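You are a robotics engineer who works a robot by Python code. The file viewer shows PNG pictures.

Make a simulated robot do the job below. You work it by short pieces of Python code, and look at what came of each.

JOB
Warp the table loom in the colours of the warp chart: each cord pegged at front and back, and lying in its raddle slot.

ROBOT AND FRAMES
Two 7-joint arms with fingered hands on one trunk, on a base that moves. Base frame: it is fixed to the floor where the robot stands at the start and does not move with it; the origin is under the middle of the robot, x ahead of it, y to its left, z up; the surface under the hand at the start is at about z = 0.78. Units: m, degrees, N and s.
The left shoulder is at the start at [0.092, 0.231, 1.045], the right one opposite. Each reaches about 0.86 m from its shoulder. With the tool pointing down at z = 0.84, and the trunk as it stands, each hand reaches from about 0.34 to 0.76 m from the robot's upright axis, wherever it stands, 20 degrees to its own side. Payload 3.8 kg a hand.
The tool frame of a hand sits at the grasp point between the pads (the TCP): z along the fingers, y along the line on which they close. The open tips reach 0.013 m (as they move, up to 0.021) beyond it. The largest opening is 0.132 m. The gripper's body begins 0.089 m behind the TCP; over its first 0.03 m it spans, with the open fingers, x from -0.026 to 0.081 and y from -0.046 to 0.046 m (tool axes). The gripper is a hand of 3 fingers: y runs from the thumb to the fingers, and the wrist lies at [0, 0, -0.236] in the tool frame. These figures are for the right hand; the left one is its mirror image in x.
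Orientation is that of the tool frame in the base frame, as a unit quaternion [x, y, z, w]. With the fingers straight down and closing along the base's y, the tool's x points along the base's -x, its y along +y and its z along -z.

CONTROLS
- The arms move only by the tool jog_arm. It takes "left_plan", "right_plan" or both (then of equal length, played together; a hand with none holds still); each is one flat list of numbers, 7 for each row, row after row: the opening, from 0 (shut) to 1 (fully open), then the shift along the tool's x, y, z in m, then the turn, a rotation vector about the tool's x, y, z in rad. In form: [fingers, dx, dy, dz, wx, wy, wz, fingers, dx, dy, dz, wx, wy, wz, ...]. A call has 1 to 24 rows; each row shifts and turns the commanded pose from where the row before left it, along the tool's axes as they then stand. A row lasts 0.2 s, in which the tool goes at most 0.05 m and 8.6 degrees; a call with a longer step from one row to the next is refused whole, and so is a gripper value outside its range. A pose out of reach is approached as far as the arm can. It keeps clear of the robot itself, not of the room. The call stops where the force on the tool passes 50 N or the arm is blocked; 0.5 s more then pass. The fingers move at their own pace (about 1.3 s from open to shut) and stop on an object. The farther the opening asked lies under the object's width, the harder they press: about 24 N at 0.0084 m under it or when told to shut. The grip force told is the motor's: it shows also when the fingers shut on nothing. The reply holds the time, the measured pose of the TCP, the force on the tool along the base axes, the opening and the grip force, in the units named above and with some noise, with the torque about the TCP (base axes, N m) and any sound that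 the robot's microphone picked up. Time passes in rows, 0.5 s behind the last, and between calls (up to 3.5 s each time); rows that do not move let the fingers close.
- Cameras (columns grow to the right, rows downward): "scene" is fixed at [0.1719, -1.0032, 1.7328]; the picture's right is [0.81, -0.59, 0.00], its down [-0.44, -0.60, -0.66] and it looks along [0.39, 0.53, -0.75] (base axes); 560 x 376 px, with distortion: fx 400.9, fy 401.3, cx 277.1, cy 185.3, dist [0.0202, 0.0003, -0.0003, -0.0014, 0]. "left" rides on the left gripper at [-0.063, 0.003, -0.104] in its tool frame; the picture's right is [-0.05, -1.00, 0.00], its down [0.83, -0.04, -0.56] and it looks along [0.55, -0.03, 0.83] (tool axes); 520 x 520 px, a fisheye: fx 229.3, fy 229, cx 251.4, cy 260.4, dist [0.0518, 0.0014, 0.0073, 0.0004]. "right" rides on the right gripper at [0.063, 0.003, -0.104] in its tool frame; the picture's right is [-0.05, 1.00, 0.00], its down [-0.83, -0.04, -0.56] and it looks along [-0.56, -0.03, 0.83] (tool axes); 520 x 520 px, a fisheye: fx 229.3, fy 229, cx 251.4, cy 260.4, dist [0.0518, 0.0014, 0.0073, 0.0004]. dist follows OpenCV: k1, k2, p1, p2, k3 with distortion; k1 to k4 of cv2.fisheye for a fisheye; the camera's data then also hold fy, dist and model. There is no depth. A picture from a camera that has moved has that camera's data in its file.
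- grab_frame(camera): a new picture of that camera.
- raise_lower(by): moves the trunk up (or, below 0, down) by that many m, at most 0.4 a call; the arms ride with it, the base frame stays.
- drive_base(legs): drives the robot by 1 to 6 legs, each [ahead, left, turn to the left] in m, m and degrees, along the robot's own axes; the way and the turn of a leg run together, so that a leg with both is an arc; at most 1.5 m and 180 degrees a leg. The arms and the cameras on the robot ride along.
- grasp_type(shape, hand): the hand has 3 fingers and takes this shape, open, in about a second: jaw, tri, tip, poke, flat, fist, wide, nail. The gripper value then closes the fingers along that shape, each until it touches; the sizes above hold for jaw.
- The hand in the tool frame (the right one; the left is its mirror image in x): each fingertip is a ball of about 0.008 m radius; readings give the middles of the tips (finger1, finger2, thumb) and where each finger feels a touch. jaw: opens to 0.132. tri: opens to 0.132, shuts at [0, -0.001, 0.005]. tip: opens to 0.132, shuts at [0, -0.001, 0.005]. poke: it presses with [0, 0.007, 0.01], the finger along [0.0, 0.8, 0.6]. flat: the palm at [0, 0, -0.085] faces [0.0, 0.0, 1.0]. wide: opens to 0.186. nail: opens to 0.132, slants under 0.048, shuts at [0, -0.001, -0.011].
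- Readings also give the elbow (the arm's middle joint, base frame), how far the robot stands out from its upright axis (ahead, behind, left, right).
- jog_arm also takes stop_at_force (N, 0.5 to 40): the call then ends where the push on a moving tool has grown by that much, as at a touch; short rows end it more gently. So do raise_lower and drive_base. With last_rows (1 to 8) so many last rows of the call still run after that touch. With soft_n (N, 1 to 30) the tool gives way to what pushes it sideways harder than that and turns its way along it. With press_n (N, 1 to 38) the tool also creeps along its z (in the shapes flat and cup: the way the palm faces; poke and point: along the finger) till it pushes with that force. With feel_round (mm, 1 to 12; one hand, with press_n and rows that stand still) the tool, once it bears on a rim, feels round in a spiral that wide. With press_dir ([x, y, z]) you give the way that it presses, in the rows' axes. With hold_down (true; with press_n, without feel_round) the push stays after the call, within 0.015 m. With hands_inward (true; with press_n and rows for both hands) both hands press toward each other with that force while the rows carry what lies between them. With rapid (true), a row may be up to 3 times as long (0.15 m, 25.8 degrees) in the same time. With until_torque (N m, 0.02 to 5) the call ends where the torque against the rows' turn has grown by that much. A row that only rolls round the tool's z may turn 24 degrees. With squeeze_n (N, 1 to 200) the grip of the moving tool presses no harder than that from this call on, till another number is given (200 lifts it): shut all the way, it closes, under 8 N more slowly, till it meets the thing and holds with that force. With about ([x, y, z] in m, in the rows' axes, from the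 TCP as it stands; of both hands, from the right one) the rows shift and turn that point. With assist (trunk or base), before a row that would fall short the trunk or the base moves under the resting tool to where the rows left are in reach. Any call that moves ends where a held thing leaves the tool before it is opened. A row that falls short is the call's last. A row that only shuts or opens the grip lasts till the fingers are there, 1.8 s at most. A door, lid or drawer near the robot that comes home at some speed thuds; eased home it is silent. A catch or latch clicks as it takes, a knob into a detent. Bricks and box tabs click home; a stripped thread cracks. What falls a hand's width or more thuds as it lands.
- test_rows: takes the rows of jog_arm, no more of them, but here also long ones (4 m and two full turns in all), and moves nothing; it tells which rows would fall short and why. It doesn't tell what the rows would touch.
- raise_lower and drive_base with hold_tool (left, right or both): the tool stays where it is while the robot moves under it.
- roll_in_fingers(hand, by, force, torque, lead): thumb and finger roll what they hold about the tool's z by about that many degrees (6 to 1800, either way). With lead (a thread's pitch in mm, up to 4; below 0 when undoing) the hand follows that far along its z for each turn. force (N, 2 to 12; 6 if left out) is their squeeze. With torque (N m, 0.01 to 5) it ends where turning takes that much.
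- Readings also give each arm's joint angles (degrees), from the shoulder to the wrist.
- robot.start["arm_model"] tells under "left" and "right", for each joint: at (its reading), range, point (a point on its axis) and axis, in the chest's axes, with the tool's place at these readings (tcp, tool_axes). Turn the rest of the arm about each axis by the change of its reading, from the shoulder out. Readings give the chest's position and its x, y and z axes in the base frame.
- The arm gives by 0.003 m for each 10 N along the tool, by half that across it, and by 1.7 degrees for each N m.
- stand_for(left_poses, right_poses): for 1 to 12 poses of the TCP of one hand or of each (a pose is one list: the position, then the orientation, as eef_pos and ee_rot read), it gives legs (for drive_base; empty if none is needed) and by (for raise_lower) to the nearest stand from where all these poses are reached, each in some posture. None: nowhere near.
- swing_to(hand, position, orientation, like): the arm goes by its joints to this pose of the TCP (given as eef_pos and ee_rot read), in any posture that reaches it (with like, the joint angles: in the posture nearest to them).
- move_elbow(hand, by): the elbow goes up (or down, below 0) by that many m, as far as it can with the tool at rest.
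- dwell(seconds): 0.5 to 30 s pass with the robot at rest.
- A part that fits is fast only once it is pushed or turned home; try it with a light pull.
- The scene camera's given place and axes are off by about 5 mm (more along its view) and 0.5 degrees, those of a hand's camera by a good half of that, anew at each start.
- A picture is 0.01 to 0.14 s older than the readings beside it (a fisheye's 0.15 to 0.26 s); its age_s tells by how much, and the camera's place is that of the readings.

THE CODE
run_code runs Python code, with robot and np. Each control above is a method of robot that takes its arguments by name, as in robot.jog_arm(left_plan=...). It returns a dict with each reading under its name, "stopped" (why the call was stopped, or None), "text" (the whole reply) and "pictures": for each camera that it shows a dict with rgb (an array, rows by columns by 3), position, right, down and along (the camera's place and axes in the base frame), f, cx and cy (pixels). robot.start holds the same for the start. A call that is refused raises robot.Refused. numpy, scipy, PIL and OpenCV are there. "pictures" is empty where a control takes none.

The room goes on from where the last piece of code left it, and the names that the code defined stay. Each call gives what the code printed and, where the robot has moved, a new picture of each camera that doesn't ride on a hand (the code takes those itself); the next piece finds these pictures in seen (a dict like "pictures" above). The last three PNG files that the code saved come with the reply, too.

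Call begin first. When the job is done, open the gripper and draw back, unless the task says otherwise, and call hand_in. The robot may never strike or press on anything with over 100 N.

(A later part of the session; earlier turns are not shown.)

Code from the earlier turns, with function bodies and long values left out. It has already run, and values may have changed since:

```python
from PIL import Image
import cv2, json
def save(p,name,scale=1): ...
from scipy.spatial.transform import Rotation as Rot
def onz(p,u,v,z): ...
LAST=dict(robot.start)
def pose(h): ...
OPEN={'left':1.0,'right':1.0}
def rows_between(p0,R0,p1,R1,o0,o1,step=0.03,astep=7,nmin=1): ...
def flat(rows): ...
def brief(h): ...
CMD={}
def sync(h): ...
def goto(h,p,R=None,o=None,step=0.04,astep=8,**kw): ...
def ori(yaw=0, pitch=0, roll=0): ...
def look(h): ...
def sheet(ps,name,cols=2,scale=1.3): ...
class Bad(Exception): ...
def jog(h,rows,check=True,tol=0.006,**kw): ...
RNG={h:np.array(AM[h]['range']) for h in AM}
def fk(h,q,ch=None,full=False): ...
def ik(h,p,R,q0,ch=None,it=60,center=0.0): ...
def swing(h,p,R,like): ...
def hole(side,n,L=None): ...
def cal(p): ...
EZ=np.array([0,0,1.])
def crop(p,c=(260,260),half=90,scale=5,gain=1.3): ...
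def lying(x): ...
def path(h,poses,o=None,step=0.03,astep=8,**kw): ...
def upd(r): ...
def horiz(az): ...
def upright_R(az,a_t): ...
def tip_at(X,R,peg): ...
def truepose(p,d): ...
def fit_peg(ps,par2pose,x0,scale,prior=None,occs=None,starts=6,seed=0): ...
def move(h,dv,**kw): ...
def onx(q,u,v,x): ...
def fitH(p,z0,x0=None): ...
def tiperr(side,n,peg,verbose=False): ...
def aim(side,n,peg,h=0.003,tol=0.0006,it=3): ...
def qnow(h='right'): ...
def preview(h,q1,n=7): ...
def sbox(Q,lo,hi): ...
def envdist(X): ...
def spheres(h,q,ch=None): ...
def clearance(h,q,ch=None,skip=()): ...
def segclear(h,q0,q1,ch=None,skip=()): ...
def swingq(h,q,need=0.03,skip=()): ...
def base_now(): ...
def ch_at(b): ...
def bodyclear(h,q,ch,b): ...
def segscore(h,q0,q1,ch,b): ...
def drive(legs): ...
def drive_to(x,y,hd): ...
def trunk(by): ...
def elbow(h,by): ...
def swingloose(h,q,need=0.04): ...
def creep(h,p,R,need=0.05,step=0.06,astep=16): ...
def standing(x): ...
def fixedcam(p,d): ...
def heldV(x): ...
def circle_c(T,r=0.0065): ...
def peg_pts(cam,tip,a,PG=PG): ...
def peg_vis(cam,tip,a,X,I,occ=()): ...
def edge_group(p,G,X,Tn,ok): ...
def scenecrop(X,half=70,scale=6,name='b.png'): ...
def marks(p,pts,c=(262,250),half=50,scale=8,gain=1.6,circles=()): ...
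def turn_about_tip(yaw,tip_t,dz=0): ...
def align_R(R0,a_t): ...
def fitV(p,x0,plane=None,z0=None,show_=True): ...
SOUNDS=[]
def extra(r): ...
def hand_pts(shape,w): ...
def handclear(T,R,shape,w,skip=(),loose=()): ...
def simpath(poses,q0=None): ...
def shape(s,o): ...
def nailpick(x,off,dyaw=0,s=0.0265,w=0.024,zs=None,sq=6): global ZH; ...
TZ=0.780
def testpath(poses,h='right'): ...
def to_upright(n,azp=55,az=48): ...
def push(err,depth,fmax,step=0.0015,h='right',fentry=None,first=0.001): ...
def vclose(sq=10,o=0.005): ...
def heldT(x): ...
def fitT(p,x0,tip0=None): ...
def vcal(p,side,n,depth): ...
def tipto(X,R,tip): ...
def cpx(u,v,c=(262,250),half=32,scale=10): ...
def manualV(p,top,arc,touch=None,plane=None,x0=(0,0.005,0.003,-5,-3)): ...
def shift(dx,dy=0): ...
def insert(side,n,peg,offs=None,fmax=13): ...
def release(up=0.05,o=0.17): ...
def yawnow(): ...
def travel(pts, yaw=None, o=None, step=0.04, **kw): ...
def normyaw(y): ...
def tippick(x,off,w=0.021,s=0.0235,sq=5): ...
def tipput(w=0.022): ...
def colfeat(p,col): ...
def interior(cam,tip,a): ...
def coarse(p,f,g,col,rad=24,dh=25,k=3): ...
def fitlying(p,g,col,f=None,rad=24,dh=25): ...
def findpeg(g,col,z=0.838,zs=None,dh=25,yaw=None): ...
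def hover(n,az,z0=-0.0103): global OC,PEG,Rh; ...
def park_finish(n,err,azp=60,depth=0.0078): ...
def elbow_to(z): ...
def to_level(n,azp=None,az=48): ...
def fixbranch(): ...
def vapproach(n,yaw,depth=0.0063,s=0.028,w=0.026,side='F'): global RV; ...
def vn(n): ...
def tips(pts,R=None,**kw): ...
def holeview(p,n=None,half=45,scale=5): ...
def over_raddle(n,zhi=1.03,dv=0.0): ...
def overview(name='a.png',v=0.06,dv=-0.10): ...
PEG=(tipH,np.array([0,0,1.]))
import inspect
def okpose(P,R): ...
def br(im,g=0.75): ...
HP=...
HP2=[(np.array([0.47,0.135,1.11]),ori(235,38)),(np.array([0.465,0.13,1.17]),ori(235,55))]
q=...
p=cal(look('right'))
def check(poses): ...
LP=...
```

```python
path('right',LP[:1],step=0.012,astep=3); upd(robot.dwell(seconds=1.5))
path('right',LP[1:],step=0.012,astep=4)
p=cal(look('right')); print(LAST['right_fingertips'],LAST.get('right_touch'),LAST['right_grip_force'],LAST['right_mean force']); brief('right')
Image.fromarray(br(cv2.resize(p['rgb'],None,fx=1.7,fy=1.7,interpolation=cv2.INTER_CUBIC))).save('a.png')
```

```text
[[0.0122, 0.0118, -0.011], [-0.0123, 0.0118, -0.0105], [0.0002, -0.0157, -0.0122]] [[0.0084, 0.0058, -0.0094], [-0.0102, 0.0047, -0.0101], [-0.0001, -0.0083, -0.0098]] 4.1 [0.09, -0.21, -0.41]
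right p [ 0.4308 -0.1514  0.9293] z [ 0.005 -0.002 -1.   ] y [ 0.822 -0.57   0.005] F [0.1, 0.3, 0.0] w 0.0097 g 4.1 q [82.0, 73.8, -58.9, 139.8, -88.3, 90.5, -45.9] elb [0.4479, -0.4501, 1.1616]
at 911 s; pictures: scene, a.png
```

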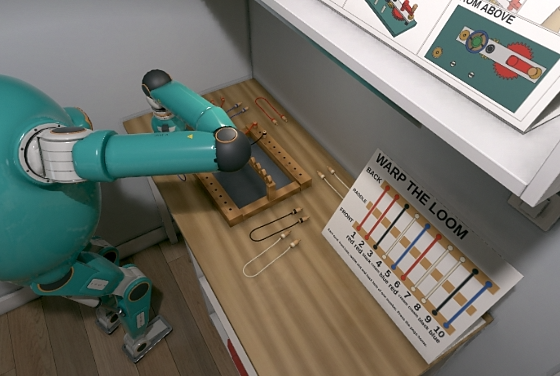

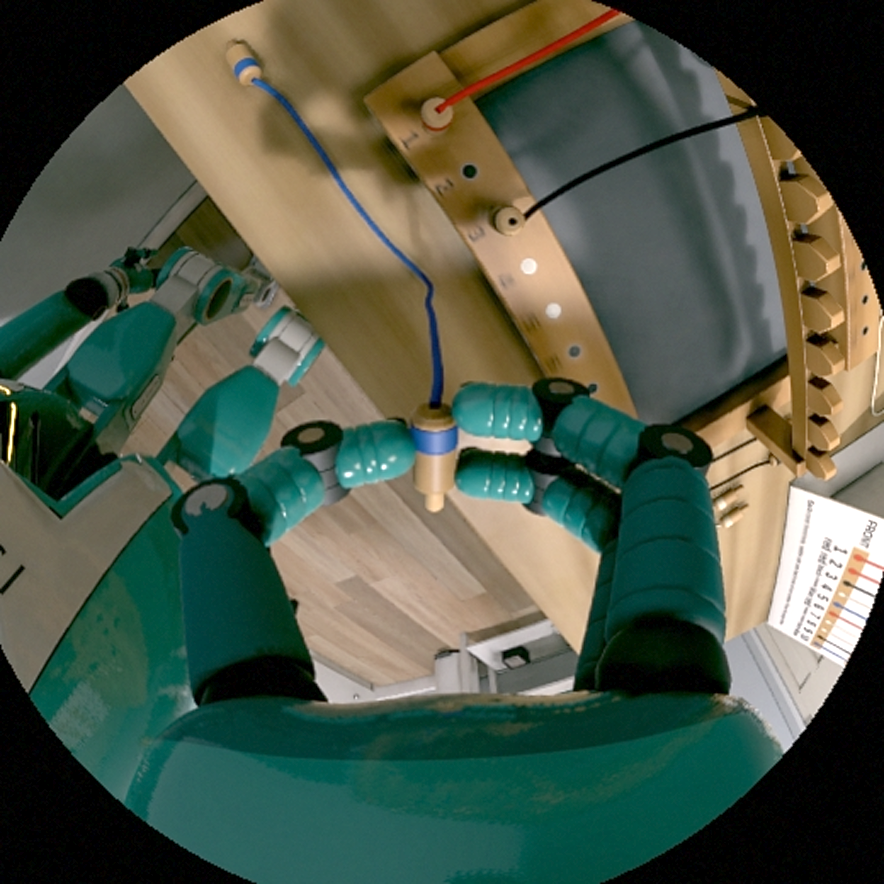

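```python
BB=onz(p,243/1.7,62/1.7,TZ+0.0065); print(BB)
AZP=to_level(5)
err,ims=hover(5,48); sheet(ims,'a.png',cols=3,scale=1.0)
```

```text
[0.4448 0.0455 0.7865]
azp 52
right p [ 0.4941 -0.1856  0.8827] z [0.667 0.745 0.001] y [ 0.745 -0.667  0.002] F [-0.1, 0.2, 0.8] w 0.0092 g 4.7 q [-13.8, 65.0, -19.6, 126.5, -122.6, -23.1, -106.0] elb [0.1681, -0.5688, 1.0176]
in hand [  0.2  -0.9 -10.2] [-2.6 -0.3] score 1.43
clear (0.4, 'fbeam')
tip-hole mm [1.9 0.2 4.6] axis [ 0.006 -0.003 -1.   ] ['F5', 'F6']
tip-hole mm [-0.1 -0.6  2.4] axis [ 0.007 -0.004 -1.   ] ['F6']
tip-hole mm [ 0.2 -0.4  3.6] axis [ 0.008 -0.003 -1.   ] ['F5', 'F6']
at 925 s; pictures: scene, a.png
```

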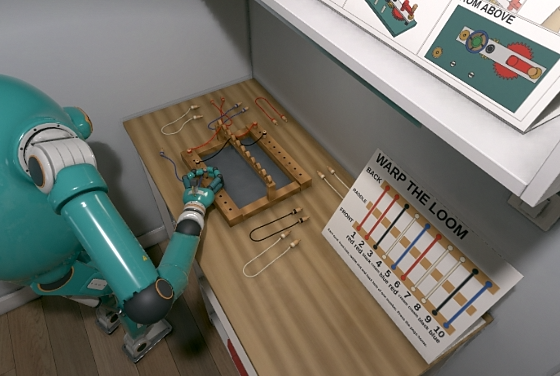

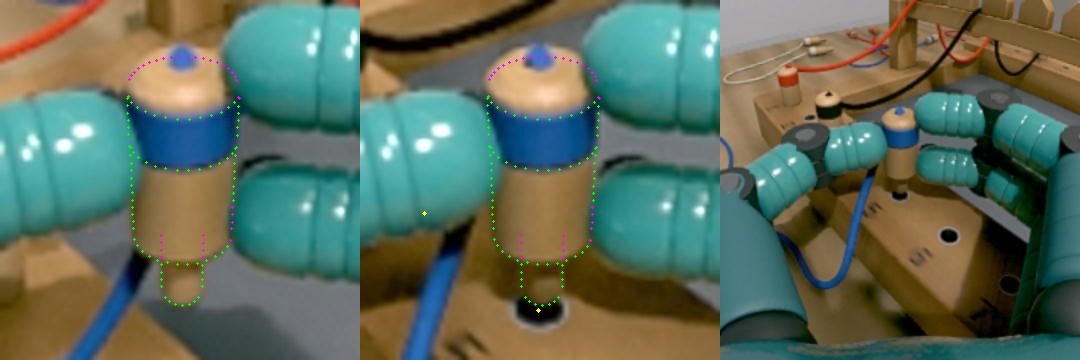

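```python
ims=park_finish(5,err,AZP); fixbranch()
xs,im0=vapproach(5,88)
p=look('right')
sheet(ims+[im0,cv2.resize(crop(p,(260,250),60,3,1.5),(360,360))],'a.png',cols=2,scale=1.2)
```

```text
limit | 1.0:[0.4, -0.6, 0.7] 2.3:[0.3, -0.7, 0.8] 3.6:[0.0, -0.5, 1.9] 4.9:[0.3, -0.6, 1.6] 6.2:[0.2, -0.6, 1.9] 7.5:[0.0, -0.7, 3.6] 7.8:[-0.2, -1.4, 3.4]
right p [ 0.4931 -0.1862  0.8842] z [-0.003 -0.004 -1.   ] y [ 0.786 -0.618  0.   ] F [0.7, -0.2, -0.4] w 0.0218 g 0.0 q [53.6, 65.1, -33.3, 127.7, -101.6, 104.0, -61.6] elb [0.414, -0.4683, 1.0551]
clear (13.3, 'fbeam') standing: depth 6.3 tilt [-0.1 -2.2] score 1.38 6
off centre mm [ 0.5  0.7 -0.7]
at 953 s; pictures: scene, a.png
```

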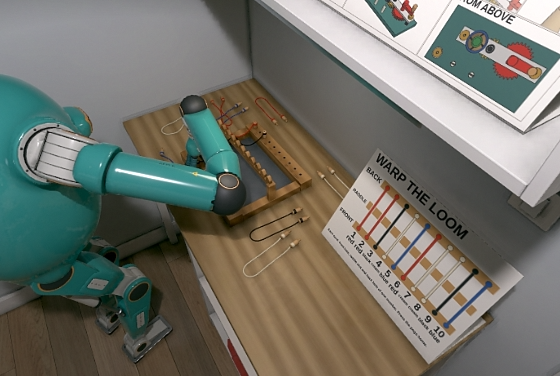

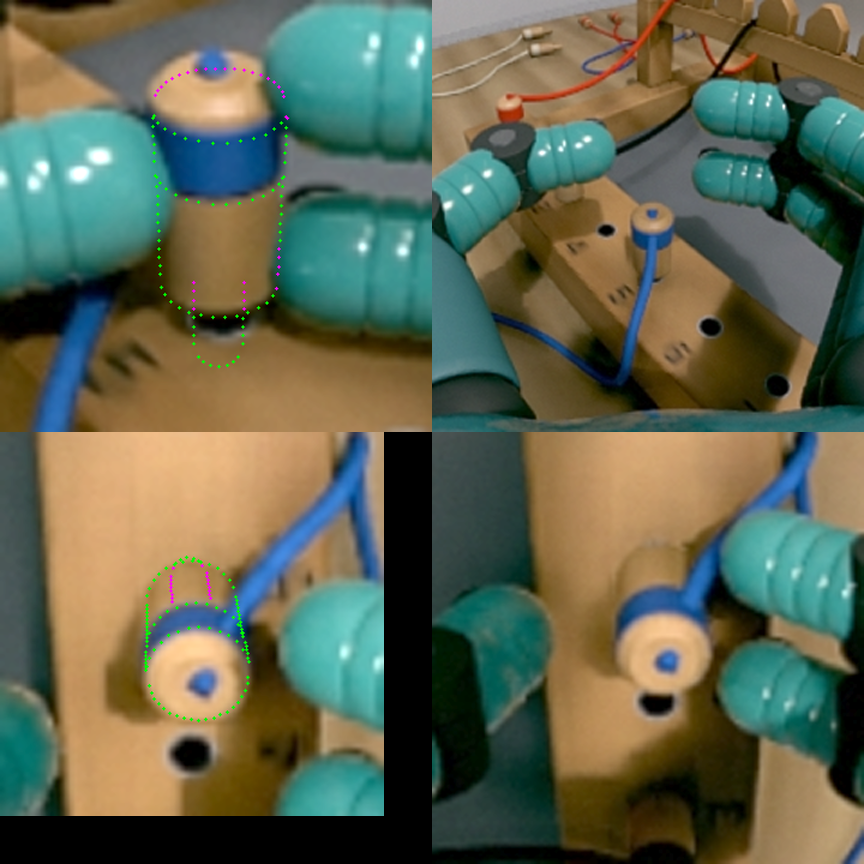

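```python
def presshome(fmax=13,maxd=0.012):
    P0=CMD['right'][0].copy(); n0=len(SOUNDS); log=[]; res='limit'
    for dep in np.arange(0.002,maxd+1e-4,0.002):
        goto('right',P0-[0,0,dep],step=0.003,stop_at_force=12); upd(robot.dwell(seconds=0.5)); F=LAST['right_mean force']; log.append('%.0f:%s'%(dep*1000,np.round(F,1).tolist()))
        if any('snap' in s for s in SOUNDS[n0:]): res='snap'; break
        if F[2]>fmax: res='force'; break
    print(res,' '.join(log)); return res
p2=vclose(10,0.003)
res=presshome()
p=look('right'); print(LAST['right_fingertips'],LAST['right_grip_force'])
ims=[cv2.resize(crop(q,(260,250),60,3,1.5),(360,360)) for q in (p2,p)]
if res=='snap':
    release(0.04)
    shape('nail',0.18)
    travel([[0.45,-0.12,0.93],[0.445,0.05,0.90]],90)
    x,off,im=findpeg([BB[0],BB[1],95],'blue',z=0.825,dh=40); ims.append(cv2.resize(im,(360,360)))
    tip,a=lying(x); T=tip-0.0265*a; T[2]=TZ-0.002; print(handclear(T,ori(x[2]),'nail',0.024))
sheet(ims,'a.png',cols=3,scale=1.0)
```

```text
[[0.0121, 0.0103, 0.0059], [-0.0119, 0.0092, 0.0048], [-0.0002, -0.0096, 0.0041]] [[0.0058, 0.007, 0.005], [-0.0055, 0.0072, 0.0052], [-0.0003, -0.003, 0.0037]] 6.8 0.0009 [0.02, -0.49, 0.58]
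heard: snap
snap 2:[0.3, -0.3, 3.8] 4:[0.4, -0.3, 5.6] 6:[0.3, -0.6, 5.2] 8:[0.1, -1.0, 5.6]
[[0.0122, 0.0094, 0.0059], [-0.0114, 0.0075, 0.0047], [0.0008, -0.0091, 0.0042]] 10.3
peg [ 0.4406  0.0417 61.4302] score 1.29 1.62
(28.7, 'fbeam')
at 973 s; pictures: scene, a.png
```

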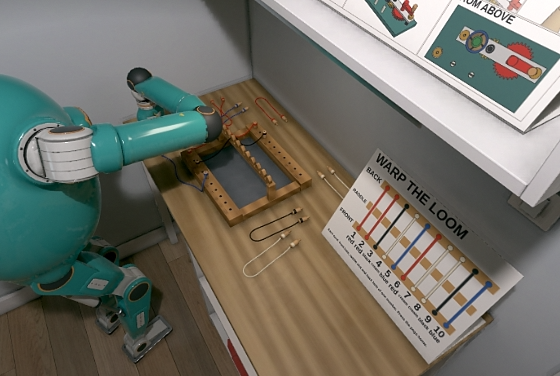

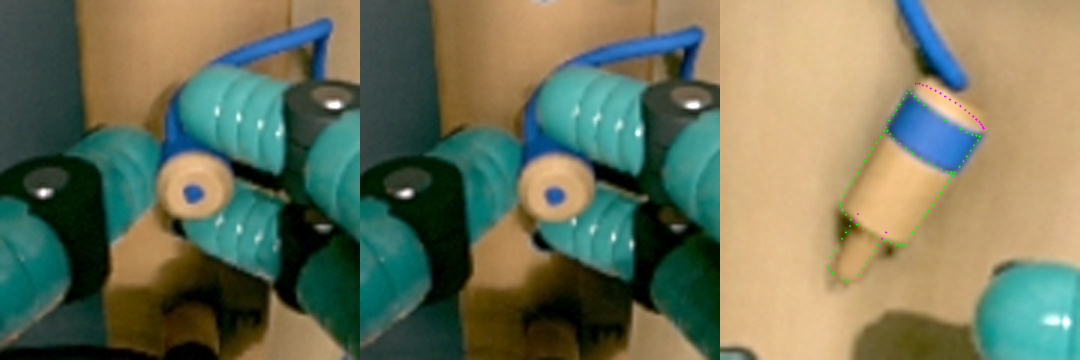

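```python
x,off,im=findpeg(x,'blue',z=0.825,dh=12)
p=nailpick(x,off); ims0=[cv2.resize(crop(p,(255,250),70,3,1.5),(360,360))]
travel([[0.435,0.0,0.88],[0.425,-0.12,0.90],[0.43,-0.24,0.90]],235,step=0.025)
AZP=to_level(8)
err,ims=hover(8,48); sheet(ims0+ims,'a.png',cols=2,scale=1.2)
```

```text
peg [ 0.4409  0.0418 61.8488] score 1.26 1.62
touch at 0.7773 [None, None, [0.0003, -0.0214, -0.0034]]
[[0.0125, 0.0108, -0.0113], [-0.0124, 0.0121, -0.0118], [0.0004, -0.0145, -0.0118]] [[0.0093, 0.008, -0.0093], [-0.0109, 0.0056, -0.0099], [-0.0005, -0.0078, -0.0106]] 5.7
[[0.0125, 0.0108, -0.0113], [-0.0114, 0.0111, -0.0107], [0.0004, -0.0145, -0.0118]] [[0.0072, 0.0073, -0.0109], [-0.0113, 0.0046, -0.0103], [-0.0015, -0.0075, -0.0111]] 6.2 0.01
azp 52
right p [ 0.4905 -0.2752  0.8809] z [0.667 0.745 0.002] y [ 0.745 -0.667 -0.001] F [0.1, 0.5, 0.2] w 0.0089 g 3.9 q [-15.1, 11.4, 31.8, 119.0, -68.6, 58.8, -171.1] elb [0.0413, -0.3856, 0.866]
in hand [ -2.   -0.7 -10.2] [-5.1  1. ] score 1.50
clear (6.0, 'fbeam')
Traceback (most recent call last):
  File "code125", line 5, in <module>
    err,ims=hover(8,48); sheet(ims0+ims,'a.png',cols=2,scale=1.2)
            ~~~~~^^^^^^
  File "code93", line 9, in hover
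    goto('right',tip_at(hole('F',n)+0.004*EZ,Rh,PEG),Rh,step=0.012,stop_at_force=3)
    ~~~~^^^^^^^^^^^^^^^^^^^^^^^^^^^^^^^^^^^^^^^^^^^^^^^^^^^^^^^^^^^^^^^^^^^^^^^^^^^
  File "code5", line 30, in goto
    return jog(h,rows_between(p0,R0,np.array(p,float),R,o,o,step,astep),**kw)
  File "code6", line 11, in jog
    if 'every row is in reach' not in t: raise Bad('test: '+t)
                                         ^^^^^^^^^^^^^^^^^^^^^
Bad: test: right hand would fall short: row 4 (row 4: joint 7 at its end (1 is at the shoulder); short by 0.009 m and 1.0 degrees; another posture of the arm reaches the last pose; with assist the robot looks for a place from which the rows are in reach)
right fingertips at the last pose, as now bent (base frame): [[0.497, -0.282, 0.864], [0.5, -0.284, 0.84], [0.478, -0.266, 0.85]]
at 995 s; pictures: scene
```

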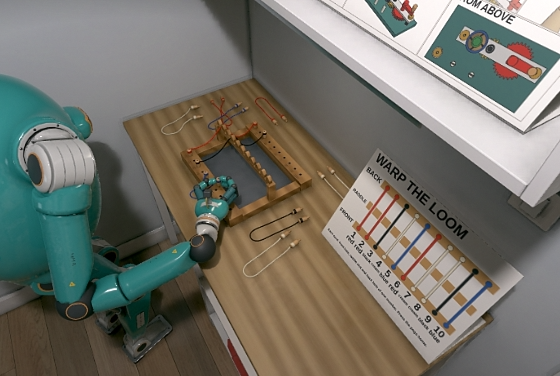

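```python
brief('right')
elbow_to(1.02); brief('right'); print(LAST['right_fingertips'],LAST.get('right_touch'),LAST['right_grip_force'])
```

```text
right p [ 0.4977 -0.2668  0.8873] z [0.666 0.746 0.006] y [ 0.745 -0.665  0.046] F [-1.2, 0.2, -0.2] w 0.0089 g 4.1 q [-13.8, 11.6, 31.2, 119.7, -70.1, 57.7, -172.1] elb [0.0483, -0.3856, 0.8661]
right hand out of reach, approached as far as the arm can: row 1
right p [ 0.4977 -0.2669  0.8873] z [0.666 0.746 0.004] y [ 0.745 -0.665  0.045] F [0.0, 0.8, -0.4] w 0.0086 g 4.3 q [-13.8, 11.6, 31.2, 119.7, -70.1, 57.7, -172.1] elb [0.0483, -0.3856, 0.8661]
[[0.0125, 0.0108, -0.0113], [-0.0121, 0.0129, -0.0109], [0.0004, -0.0145, -0.0118]] [[0.0074, 0.006, -0.0115], [-0.0111, 0.0043, -0.0107], [-0.0004, -0.0079, -0.0098]] 4.3
at 996 s; pictures: scene
```

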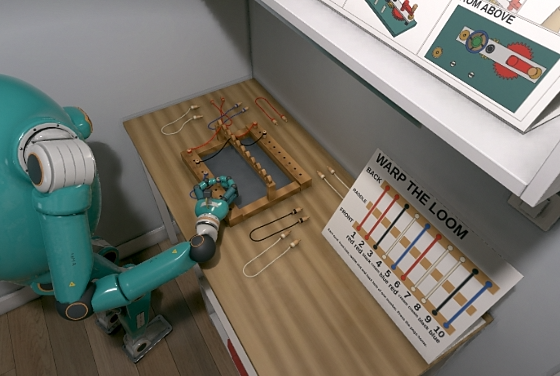

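```python
sync_=inspect.getsource(sync); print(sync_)
print(CMD['right'][0],pose('right')[0])
for az in (38,42,45,48,52,56,60):
    R=upright_R(az,PEG[1]); print(az,testpath([(tip_at(hole('F',8)+0.042*EZ,R,PEG),R),(tip_at(hole('F',8)-0.010*EZ,R,PEG),R)])[:110], handclear(tip_at(hole('F',8)-0.003*EZ,R,PEG),R,'nail',0.02))
U=hole('F',8)+[0,0,0.062]
for a in (44,48,52,56,60):
    print(a,testpath([(U,horiz(48)),(U,horiz(a)),(U,ori(a+180,45)),(U,ori(a+180))])[:120])
```

```text
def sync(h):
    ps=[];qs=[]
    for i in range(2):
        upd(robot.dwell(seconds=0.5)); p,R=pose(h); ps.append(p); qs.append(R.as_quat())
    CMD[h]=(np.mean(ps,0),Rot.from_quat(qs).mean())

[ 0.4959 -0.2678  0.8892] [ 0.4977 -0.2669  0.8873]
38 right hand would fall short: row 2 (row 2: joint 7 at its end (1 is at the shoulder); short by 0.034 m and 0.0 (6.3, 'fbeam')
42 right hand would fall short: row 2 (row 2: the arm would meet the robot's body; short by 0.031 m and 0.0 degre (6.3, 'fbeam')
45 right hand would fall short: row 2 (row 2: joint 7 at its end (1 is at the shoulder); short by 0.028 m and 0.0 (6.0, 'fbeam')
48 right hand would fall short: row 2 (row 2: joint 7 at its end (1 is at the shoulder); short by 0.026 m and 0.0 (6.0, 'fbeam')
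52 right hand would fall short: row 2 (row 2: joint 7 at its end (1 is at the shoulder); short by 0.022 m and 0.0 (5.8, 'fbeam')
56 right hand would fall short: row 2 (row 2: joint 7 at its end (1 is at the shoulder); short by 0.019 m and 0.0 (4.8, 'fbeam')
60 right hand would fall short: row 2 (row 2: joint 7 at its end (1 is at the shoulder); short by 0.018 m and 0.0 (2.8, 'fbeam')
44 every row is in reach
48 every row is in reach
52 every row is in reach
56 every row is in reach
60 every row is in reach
at 996 s; pictures: scene
```

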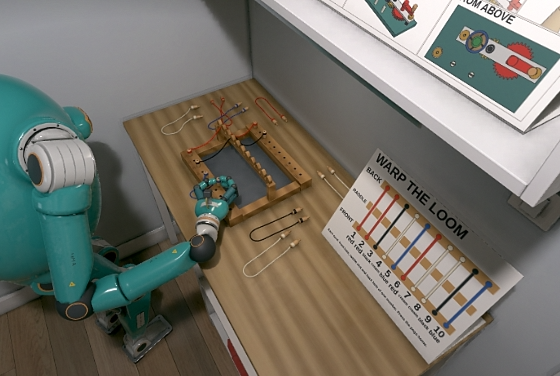

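```python
def to_level(n,azs=(60,56,65,52,70,48),az=48):
    U=hole('F',n)+[0,0,0.062]
    for a_ in azs:
        travel(U,a_+180); elbow_to(1.21)
        go=[(U,ori(a_+180,45)),(U,horiz(a_)),(U,horiz(az))]
        p0,R0=CMD['right']; rows=[]
        for p1,R1 in go: rows+=rows_between(p0,R0,p1,R1,OPEN['right'],OPEN['right'],0.03,7); p0,R0=p1,R1
        rows+=rows_between(p0,R0,U-[0,0,0.05],horiz(az)*Rot.from_euler('z',-10,degrees=True),OPEN['right'],OPEN['right'],0.03,8)
        t=robot.test_rows(right_plan=flat(rows))['text'].split('\n')[0][:150]
        if 'every row' not in t: print(a_,t); continue
        path('right',go,astep=7); print('azp',a_); brief('right')
        t=testpath([(U-[0,0,0.05],horiz(az)*Rot.from_euler('z',-8,degrees=True))])
        if 'every row' in t: return a_
        print('back',t); to_upright(n,a_)
    raise Bad('to_level')
to_upright(8,52); print(LAST['right_fingertips'],LAST.get('right_touch'),LAST['right_grip_force'])
fixbranch_needed=qnow(); print(fixbranch_needed)
```

```text
right p [ 0.4892 -0.2751  0.8822] z [-0.001 -0.003 -1.   ] y [ 0.79  -0.613  0.001] F [0.4, -0.4, -0.4] w 0.0088 g 4.1 q [32.0, 74.0, -13.2, 129.2, -100.6, 101.8, -76.1] elb [0.3448, -0.529, 1.0644]
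[[0.0125, 0.0108, -0.0113], [-0.0119, 0.011, -0.0113], [0.0004, -0.0145, -0.0118]] [[0.0074, 0.0061, -0.0098], [-0.0119, 0.0047, -0.0107], [-0.001, -0.0076, -0.0111]] 4.1
[  32.    74.   -13.2  129.2 -100.6  101.8  -76.1]
at 999 s; pictures: scene
```

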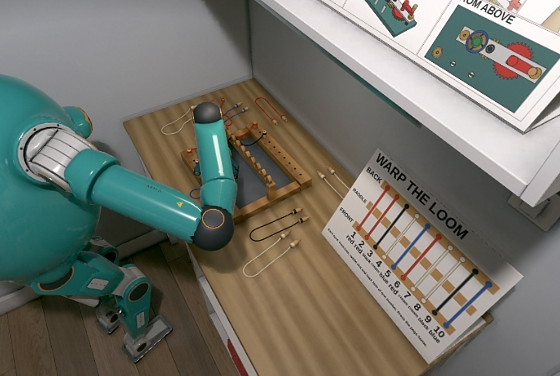

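```python
AZP=to_level(8,azs=(52,56,48,60,44,65,70))
err,ims=hover(8,48); sheet(ims0+ims,'a.png',cols=2,scale=1.2)
```

```text
azp 52
right p [ 0.4904 -0.2749  0.8826] z [0.661 0.75  0.005] y [ 0.75  -0.661 -0.001] F [0.2, 0.2, -0.4] w 0.0075 g 4.6 q [-15.6, 12.8, 30.7, 118.4, -67.0, 57.6, -172.3] elb [0.0398, -0.3943, 0.8697]
back right hand would fall short: row 1 (row 1: joint 7 at its end (1 is at the shoulder); short by 0.028 m and 5.0 degrees; another posture of the arm reaches the last pose; 
right p [ 0.4892 -0.2752  0.8811] z [-0.003  0.001 -1.   ] y [ 0.789 -0.615 -0.003] F [0.0, 0.4, -0.6] w 0.007 g 4.6 q [31.8, 75.0, -13.4, 129.5, -100.0, 100.7, -76.0] elb [0.341, -0.5319, 1.0679]
azp 56
right p [ 0.4907 -0.2742  0.8809] z [0.668 0.744 0.003] y [ 0.744 -0.668  0.001] F [-0.8, -1.0, -0.1] w 0.0055 g 4.9 q [2.9, 94.2, -55.3, 119.9, -111.3, -59.6, -104.0] elb [0.2624, -0.5819, 1.1429]
in hand [ -0.2  -0.1 -10.4] [-0.3  0.2] score 1.14
clear (-0.1, 'fbeam')
tip-hole mm [1.4 0.8 3. ] axis [ 0.003  0.002 -1.   ] ['F8', 'F9']
tip-hole mm [-0.2  0.5  3.5] axis [ 0.003  0.002 -1.   ] ['F8', 'F9']
at 1022 s; pictures: scene, a.png
```

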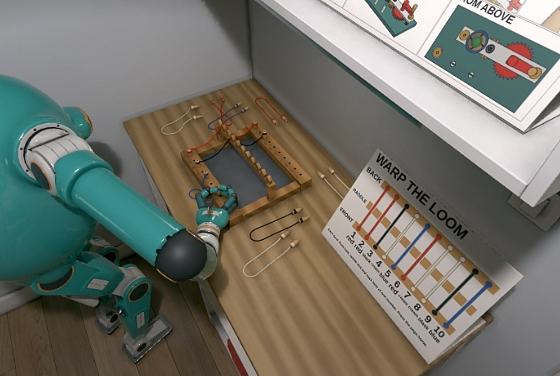

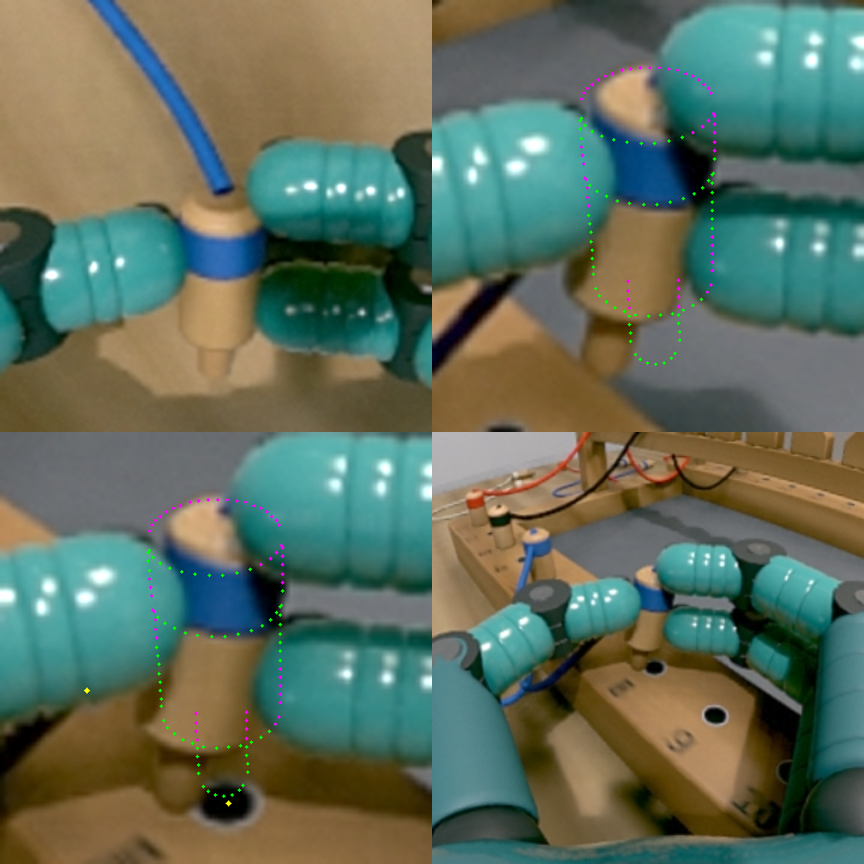

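```python
U=hole('F',8)+[0,0,0.062]
path('right',[(U,horiz(48)),(U,horiz(56)),(U,ori(236,45)),(U,ori(236))],astep=8)
T=np.array([0.408,-0.30,TZ-0.002]); print(handclear(T,ori(250),'nail',0.024))
travel([[0.42,-0.295,0.86],[T[0],T[1],TZ+0.015]],250)
goto('right',T,step=0.004,stop_at_force=2.0); print(LAST['right_fingertips'],LAST.get('right_touch'),LAST['right_grip_force'],LAST['right_width']); brief('right')
jog('right',[[0.18,0,0,0,0,0,0]]*3); move('right',[0,0,0.045],step=0.012)
p=cal(look('right')); save(p,'a.png',1.5)
```

```text
(-7.6, 'fbeam')
[[0.0117, 0.0068, -0.0123], [-0.0124, 0.0096, -0.0116], [0.0, -0.0111, -0.0127]] [[0.0067, 0.0038, -0.0089], [-0.0091, 0.0058, -0.0077], [-0.0038, -0.0074, -0.0056]] 5.7 0.0041
right p [ 0.4096 -0.3005  0.7852] z [ 0.004  0.005 -1.   ] y [ 0.939 -0.343  0.002] F [-0.2, -0.1, 1.0] w 0.0041 g 5.7 q [19.5, 88.2, -32.2, 139.0, -114.3, 73.0, -86.3] elb [0.3034, -0.5645, 1.1202]
at 1032 s; pictures: scene, a.png
```

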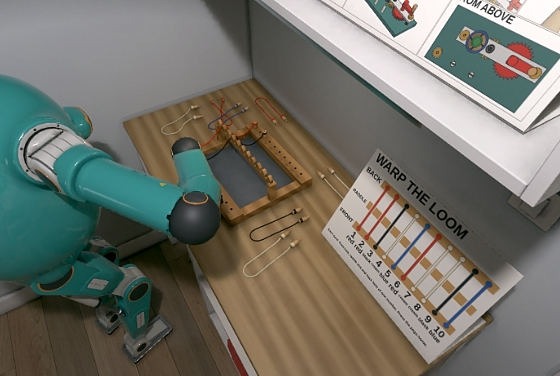

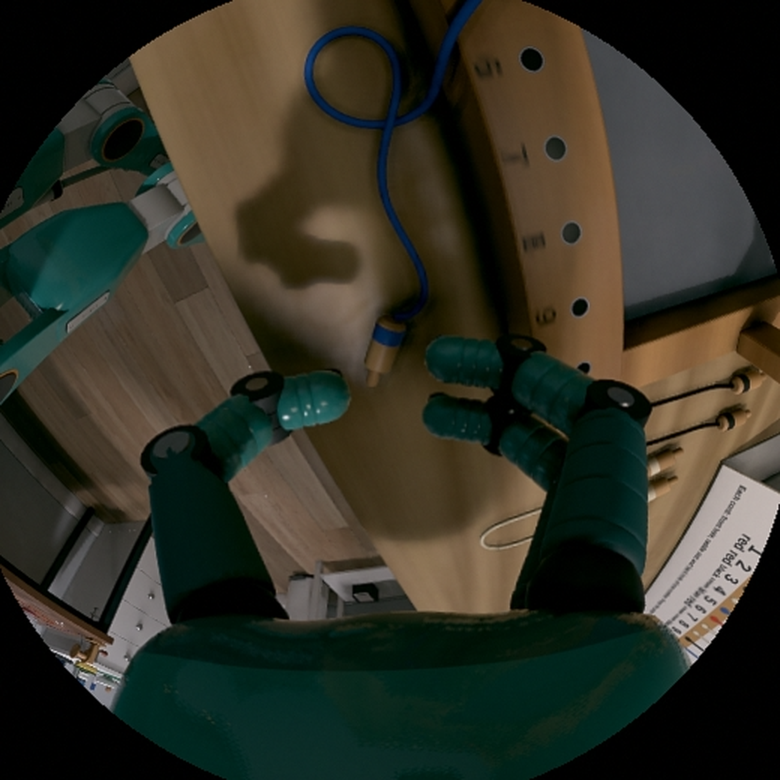

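```python
g=onz(p,385/1.5,345/1.5,TZ+0.0065); g2=onz(p,372/1.5,383/1.5,TZ+0.0065); hd=np.degrees(np.arctan2(*(g2-g)[1::-1]))%360; print(g,hd)
x,off,im=findpeg([g[0],g[1],hd],'blue',z=0.825)
tip,a=lying(x); T=tip-0.0265*a; T[2]=TZ-0.002
for dy in (0,-6,-12): print(dy,handclear(T,ori(x[2]+dy),'nail',0.024))
Image.fromarray(im).save('a.png'); brief('right')
```

```text
[ 0.4056 -0.3082  0.7865] 230.73567431466077
peg [  0.403   -0.311  231.1899] score 1.41 1.77
0 (-3.4, 'fbeam')
-6 (-0.9, 'fbeam')
-12 (2.1, 'fbeam')
right p [ 0.3986 -0.3151  0.8253] z [-0.003  0.001 -1.   ] y [ 0.775 -0.632 -0.003] F [0.1, -0.8, -0.7] w 0.0248 g 0.0 q [14.5, 100.5, -25.0, 143.3, -105.9, 66.3, -67.4] elb [0.2959, -0.5638, 1.1893]
at 1034 s; pictures: scene, a.png
```

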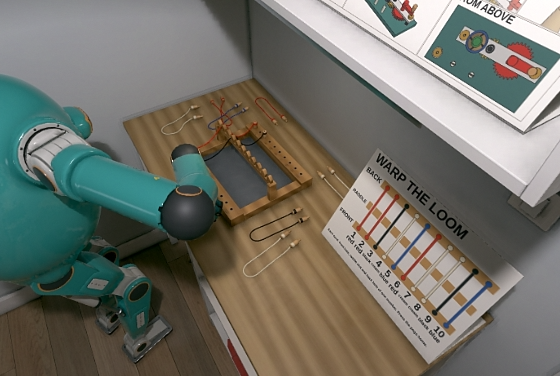

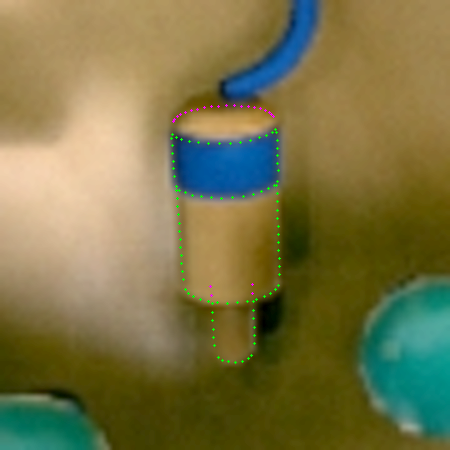

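```python
p=nailpick(x,off,dyaw=-11,w=0.022,s=0.026); ims0=[cv2.resize(crop(p,(255,250),70,3,1.5),(360,360))]
travel([[0.43,-0.30,0.87]],230,step=0.03)
AZP=to_level(8,azs=(58,62,66))
err,ims=hover(8,48); sheet(ims0+ims,'a.png',cols=2,scale=1.2); print(LAST['right_width'])
```

```text
touch at 0.7779 [None, [-0.0113, 0.0161, -0.0035], None]
[[0.011, 0.0117, -0.0122], [-0.0124, 0.0119, -0.0115], [0.0, -0.0152, -0.0127]] [[0.0098, 0.0083, -0.0085], [-0.0107, 0.0081, -0.0082], [0.0005, -0.0087, -0.0118]] 6.1
[[0.0119, 0.0111, -0.0112], [-0.0124, 0.0119, -0.0115], [0.0, -0.0152, -0.0127]] [[0.0101, 0.0062, -0.0113], [-0.0108, 0.0048, -0.0107], [0.0003, -0.0085, -0.0102]] 5.9 0.0107
58 right hand would fall short: row 17, 18 (row 17: joint 7 at its end (1 is at the shoulder); short by 0.006 m and 1.0 degrees; another posture of the a
62 right hand would fall short: row 17, 18 (row 17: joint 7 at its end (1 is at the shoulder); short by 0.006 m and 1.0 degrees; another posture of the a
66 right hand would fall short: row 18, 19 (row 18: joint 7 at its end (1 is at the shoulder); short by 0.006 m and 1.0 degrees; another posture of the a
Traceback (most recent call last):
  File "code132", line 3, in <module>
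    AZP=to_level(8,azs=(58,62,66))
  File "code128", line 15, in to_level
    raise Bad('to_level')
Bad: to_level
at 1046 s; pictures: scene
```

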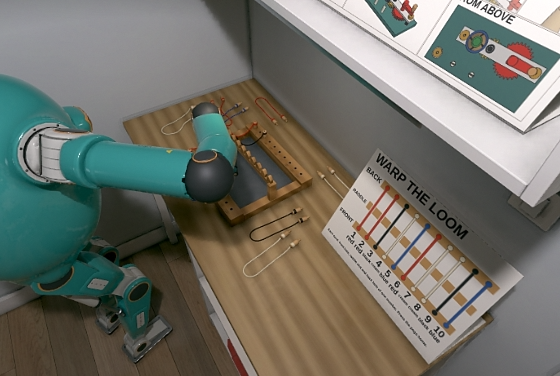

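```python
brief('right')
U=hole('F',8)+[0,0,0.062]
qlv,e=ik('right',U,horiz(48),[0,80,-40,122,-115,-40,-104],center=0.0); print(qlv.round(),e)
q0=qnow()
for s in np.linspace(0,1,9):
    f=fk('right',q0+s*(qlv-q0)); print(round(s,2),(np.array(f[0])-U).round(3))
```

```text
right p [ 0.4877 -0.2736  0.8822] z [-0.001 -0.003 -1.   ] y [ 0.911 -0.412  0.001] F [-0.6, -0.6, 0.1] w 0.0088 g 5.9 q [73.1, 96.0, -68.7, 131.7, -91.5, 73.0, -86.0] elb [0.3598, -0.5293, 1.2092]
[ -11.   90.  -37.  120. -115.  -54. -101.] 1.1001495761883648e-06
0.0 [-0.002  0.001 -0.002]
0.12 [ 0.008  0.035 -0.034]
0.25 [ 0.016  0.062 -0.055]
0.38 [ 0.024  0.079 -0.065]
0.5 [ 0.03   0.085 -0.067]
0.62 [ 0.032  0.08  -0.06 ]
0.75 [ 0.029  0.063 -0.046]
0.88 [ 0.019  0.035 -0.026]
1.0 [-0. -0.  0.]
at 1046 s; pictures: none, as the robot has not moved
```

```python
def levelplan(n,az=48,fr=(0.3,0.55,0.78,1.0),dz=0.01):
    U=hole('F',n)+[0,0,0.062]; q0=qnow(); y0=yawnow()
    qlv,e=ik('right',U,horiz(az),[-5,82,-38,122,-115,-42,-102],center=0.0)
    out=[]; qp=q0; worst=0
    for s in fr:
        qi=q0+s*(qlv-q0); R=Rot.from_matrix(fk('right',qi)[1]) if s<1 else horiz(az); P=U+[0,0,dz*(s<1)]
        # keep the tool near the interpolated attitude, but let the wrist stay on its line
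        from scipy.optimize import least_squares
        if s<1:
            r=least_squares(lambda q:np.r_[(fk('right',q)[0]-P)*3000,(q-qi)*np.array([0.3,0.5,0.3,0.3,1,1,1])],qi); q=r.x; P,M=fk('right',q); R=Rot.from_matrix(M)
        else: q=qlv
        dev=np.array([fk('right',qp+t*(q-qp))[0]-U for t in np.linspace(0,1,7)]); worst=min(worst,dev[:,2].min())
        print(q.round(),R.apply([0,0,1]).round(2),np.abs(dev).max(0).round(3),dev[:,2].min().round(3),segclear('right',qp,q))
        out.append((P,R,q)); qp=q
    return out,worst
plan,worst=levelplan(8)
```

```text
[ 50. 115. -57. 140. -98.  37. -90.] [ 0.25  0.29 -0.92] [0.002 0.001 0.01 ] -0.005 (0.045, 'frame/tip')
[  31.  123.  -55.  139. -105.    4.  -94.] [ 0.36  0.5  -0.79] [0.003 0.001 0.01 ] 0.006 (0.055, 'frame/tip')
[  12.  120.  -53.  132. -111.  -28.  -97.] [ 0.44  0.72 -0.54] [0.004 0.004 0.01 ] 0.007 (0.054, 'frame/tip')
[ -13.   90.  -35.  120. -116.  -53. -101.] [0.67 0.74 0.  ] [0.001 0.023 0.01 ] 0.0 (0.041, 'frame/knuckle')
at 1046 s; pictures: none, as the robot has not moved
```

```python
from scipy.optimize import least_squares
print(RNG['right'])
def levelplan(n,az=48,ths=(25,45,65,90),ez=1.13,verbose=True):
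    U=hole('F',n)+[0,0,0.062]; qp=qnow(); q00=qp.copy(); out=[]; ok=True
    def elb(q): return fk('right',q,None,True)[2][3]
    qlv=least_squares(lambda q:np.r_[(fk('right',q)[0]-U)*3000,Rot.from_matrix(horiz(az).as_matrix()@fk('right',q)[1].T).as_rotvec()*1000,(elb(q)[2]-ez+0.03)*300],[-5,82,-38,122,-115,-42,-102]).x
    for th in ths:
        s=th/90; qi=q00+s*(qlv-q00)
        def res(q):
            P,M=fk('right',q); return np.r_[(P-U-[0,0,0.008])*3000,(np.degrees(np.arccos(np.clip(-M[2,2],-1,1)))-th)*3,M[2,1]*30,(elb(q)[2]-ez)*200,(q[4]-qi[4])*0.5,(q[6]-qi[6])*0.5]
        if th<90: q=least_squares(res,qi).x; P,M=fk('right',q); R=Rot.from_matrix(M)
        else: q=qlv; P,R=U,horiz(az)
        dev=np.array([fk('right',qp+t*(q-qp))[0]-U for t in np.linspace(0,1,7)]); c=segclear('right',qp,q)
        if verbose: print(q.round(),R.apply([0,0,1]).round(2),np.abs(dev).max(0).round(3),dev[:,2].min().round(3),c)
        ok&=dev[:,2].min()>-0.012 and c[0]>0.03 and np.abs(dev).max()<0.03
        out.append((P,R,q)); qp=q
    return out,ok
plan,ok=levelplan(8); print(ok)
```

```text
[[ -66.  170.]
 [ -23.  147.]
 [-147.  147.]
 [   2.  144.]
 [-164.  164.]
 [-115.  115.]
 [-172.  172.]]
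[ -11.   86.   17.  137. -100.   61.  -87.] [ 0.26  0.33 -0.91] [0.01  0.039 0.015] -0.015 (0.035, 'frame/tip')
[ -35.   79.   26.  139. -109.   33.  -89.] [ 0.47  0.52 -0.71] [0.001 0.006 0.008] 0.002 (0.051, 'frame/tip')
[ -41.   76.   16.  135. -118.   -0.  -91.] [ 0.64  0.65 -0.42] [0.005 0.003 0.008] 0.005 (0.052, 'frame/tip')
[ -24.   80.  -18.  119. -127.  -43.  -92.] [0.67 0.74 0.  ] [0.011 0.004 0.008] 0.0 (0.041, 'frame/knuckle')
False
at 1046 s; pictures: none, as the robot has not moved
```

```python
def levelplan(n,az=48,ths=(22,42,62,78,90),ez=1.12,verbose=True):
    U=hole('F',n)+[0,0,0.062]; qp=qnow(); q00=qp.copy(); out=[]; ok=True
    def elb(q): return fk('right',q,None,True)[2][3]
    qlv=least_squares(lambda q:np.r_[(fk('right',q)[0]-U)*3000,Rot.from_matrix(horiz(az).as_matrix()@fk('right',q)[1].T).as_rotvec()*1000,(elb(q)[2]-ez)*300],[-5,82,-38,122,-115,-42,-102]).x
    for th in ths:
        s=th/90; qi=q00+s*(qlv-q00)
        def res(q):
            P,M=fk('right',q); return np.r_[(P-U-[0,0,0.008])*3000,(np.degrees(np.arccos(np.clip(-M[2,2],-1,1)))-th)*3,M[2,1]*30,(q-qi)*np.array([0.3,0.5,0.3,0,0.3,0,0.3])]
        if th<90: q=least_squares(res,qi).x; P,M=fk('right',q); R=Rot.from_matrix(M)
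        else: q=qlv; P,R=U,horiz(az)
        dev=np.array([fk('right',qp+t*(q-qp))[0]-U for t in np.linspace(0,1,7)]); c=segclear('right',qp,q)
        if verbose: print(q.round(),R.apply([0,0,1]).round(2),np.abs(dev).max(0).round(3),dev[:,2].min().round(3),c,elb(q).round(2))
        ok&=dev[:,2].min()>-0.012 and c[0]>0.03 and np.abs(dev).max()<0.03 and q[3]<142
        out.append((P,R,q)); qp=q
    return out,ok
plan,ok=levelplan(8); print(ok)
```

```text
[ 53. 114. -59. 139. -94.  38. -87.] [ 0.22  0.3  -0.93] [0.002 0.001 0.008] -0.006 (0.045, 'frame/tip') [ 0.28 -0.55  1.26]
[  32.  122.  -60.  139. -102.   -2.  -89.] [ 0.38  0.55 -0.74] [0.004 0.002 0.008] 0.002 (0.051, 'frame/tip') [ 0.26 -0.54  1.3 ]
[   7.  117.  -51.  130. -112.  -35.  -90.] [ 0.46  0.76 -0.46] [0.006 0.004 0.008] 0.005 (0.052, 'frame/tip') [ 0.28 -0.55  1.27]
[ -14.  104.  -34.  123. -115.  -48.  -94.] [ 0.56  0.81 -0.2 ] [0.    0.008 0.008] 0.006 (0.05, 'frame/tip') [ 0.27 -0.57  1.2 ]
[ -18.   87.  -28.  119. -119.  -49.  -98.] [0.67 0.74 0.  ] [0.    0.002 0.008] 0.0 (0.041, 'frame/knuckle') [ 0.21 -0.59  1.12]
True
at 1046 s; pictures: none, as the robot has not moved
```

```python
def runplan(plan):
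    for P,R,q in plan:
        swing('right',P,R,q); d=np.abs(qnow()-q).max()
        print(LAST['time'] if 'time' in LAST else '',qnow().round(),round(d),LAST['right_width'])
        if d>25: raise Bad('posture')
runplan(plan)
err,ims=hover(8,48); sheet(ims0+ims,'a.png',cols=2,scale=1.2); print(LAST['right_width'])
```

```text
[ 50. 114. -56. 139. -94.  38. -87.] 3 0.0088
 [ 35. 122. -62. 139. -95.  -2. -95.] 7 0.0087
 [  11.  118.  -54.  130. -112.  -35.  -91.] 3 0.0087
 [ -12.  105.  -36.  123. -114.  -48.  -95.] 2 0.0087
 [ -19.   86.  -27.  119. -120.  -49.  -98.] 1 0.0088
in hand [  1.1  -0.6 -10.2] [-3.2  0.9] score 1.52
clear (1.4, 'fbeam')
tip-hole mm [-2.2  2.3  4.8] axis [-0.002  0.005 -1.   ] ['F8', 'F9']
tip-hole mm [-0.1 -0.5  3.2] axis [-0.002  0.005 -1.   ] ['F8', 'F9']
0.0083
at 1058 s; pictures: scene, a.png
```

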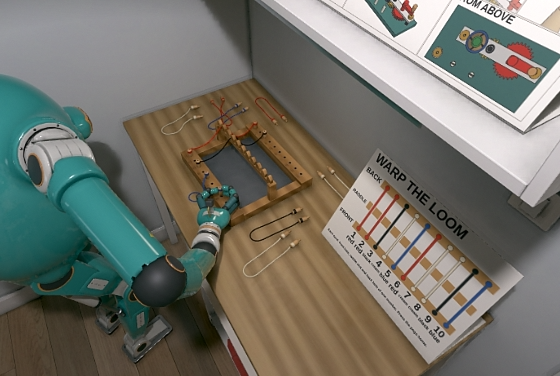

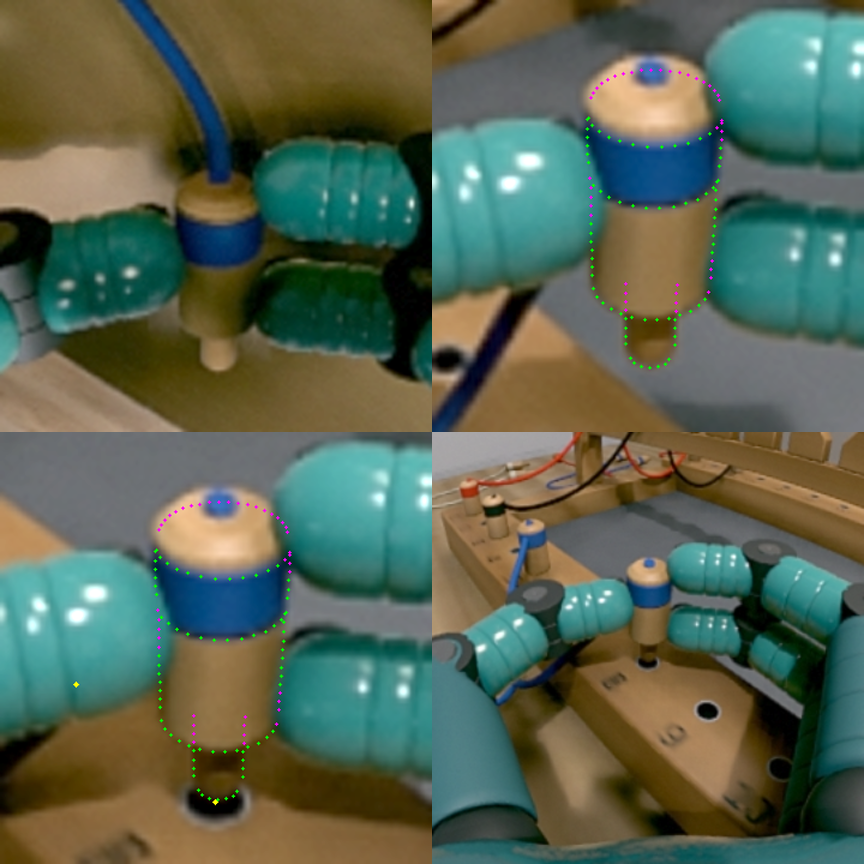

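```python
to_upright_jog=to_upright
PLAN=[(U,ori(246),q0)]+plan
def to_upright(n,azp=None,az=48):
    U=hole('F',n)+[0,0,0.062]; goto('right',U,horiz(az))
    for P,R,q in PLAN[-2::-1]: swing('right',P,R,q)
    brief('right')
def to_level(n,az=48,yaw=235):
    global PLAN
    U=hole('F',n)+[0,0,0.062]; travel(U,yaw); q0=qnow()
    if not(q0[0]>25 and q0[2]<-5 and q0[5]>0): raise Bad('branch %s'%q0)
    plan,ok=levelplan(n,az,verbose=False)
    if not ok: levelplan(n,az); raise Bad('plan')
    PLAN=[(U,ori(yaw),q0)]+plan
    for P,R,q in plan:
        swing('right',P,R,q)
        if np.abs(qnow()-q).max()>25: raise Bad('posture')
    brief('right')
ims=park_finish(8,err,56,depth=0.0070); fixbranch()
xs,im0=vapproach(8,88,depth=0.0057)
p=look('right')
sheet(ims+[im0,cv2.resize(crop(p,(260,250),60,3,1.5),(360,360))],'a.png',cols=2,scale=1.2)
```

```text
limit | 1.0:[-0.7, -0.2, 0.7] 2.3:[-0.1, -0.1, 0.9] 3.6:[-0.3, -0.2, 2.3] 4.9:[-0.0, -0.4, 1.8] 6.2:[0.3, -0.6, 3.0] 7.0:[-0.1, -0.4, 3.9]
right p [ 0.489  -0.2747  0.8833] z [ 0.  0. -1.] y [ 0.915 -0.404  0.   ] F [0.4, 0.5, 0.4] w 0.0199 g 0.0 q [68.7, 96.1, -63.2, 131.5, -91.2, 74.1, -87.2] elb [0.3579, -0.5299, 1.2022]
clear (13.9, 'fbeam') standing: depth 5.7 tilt [0.9 0.9] score 1.37 6
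off centre mm [-1.1 -1.2  0.6]
at 1090 s; pictures: scene, a.png
```

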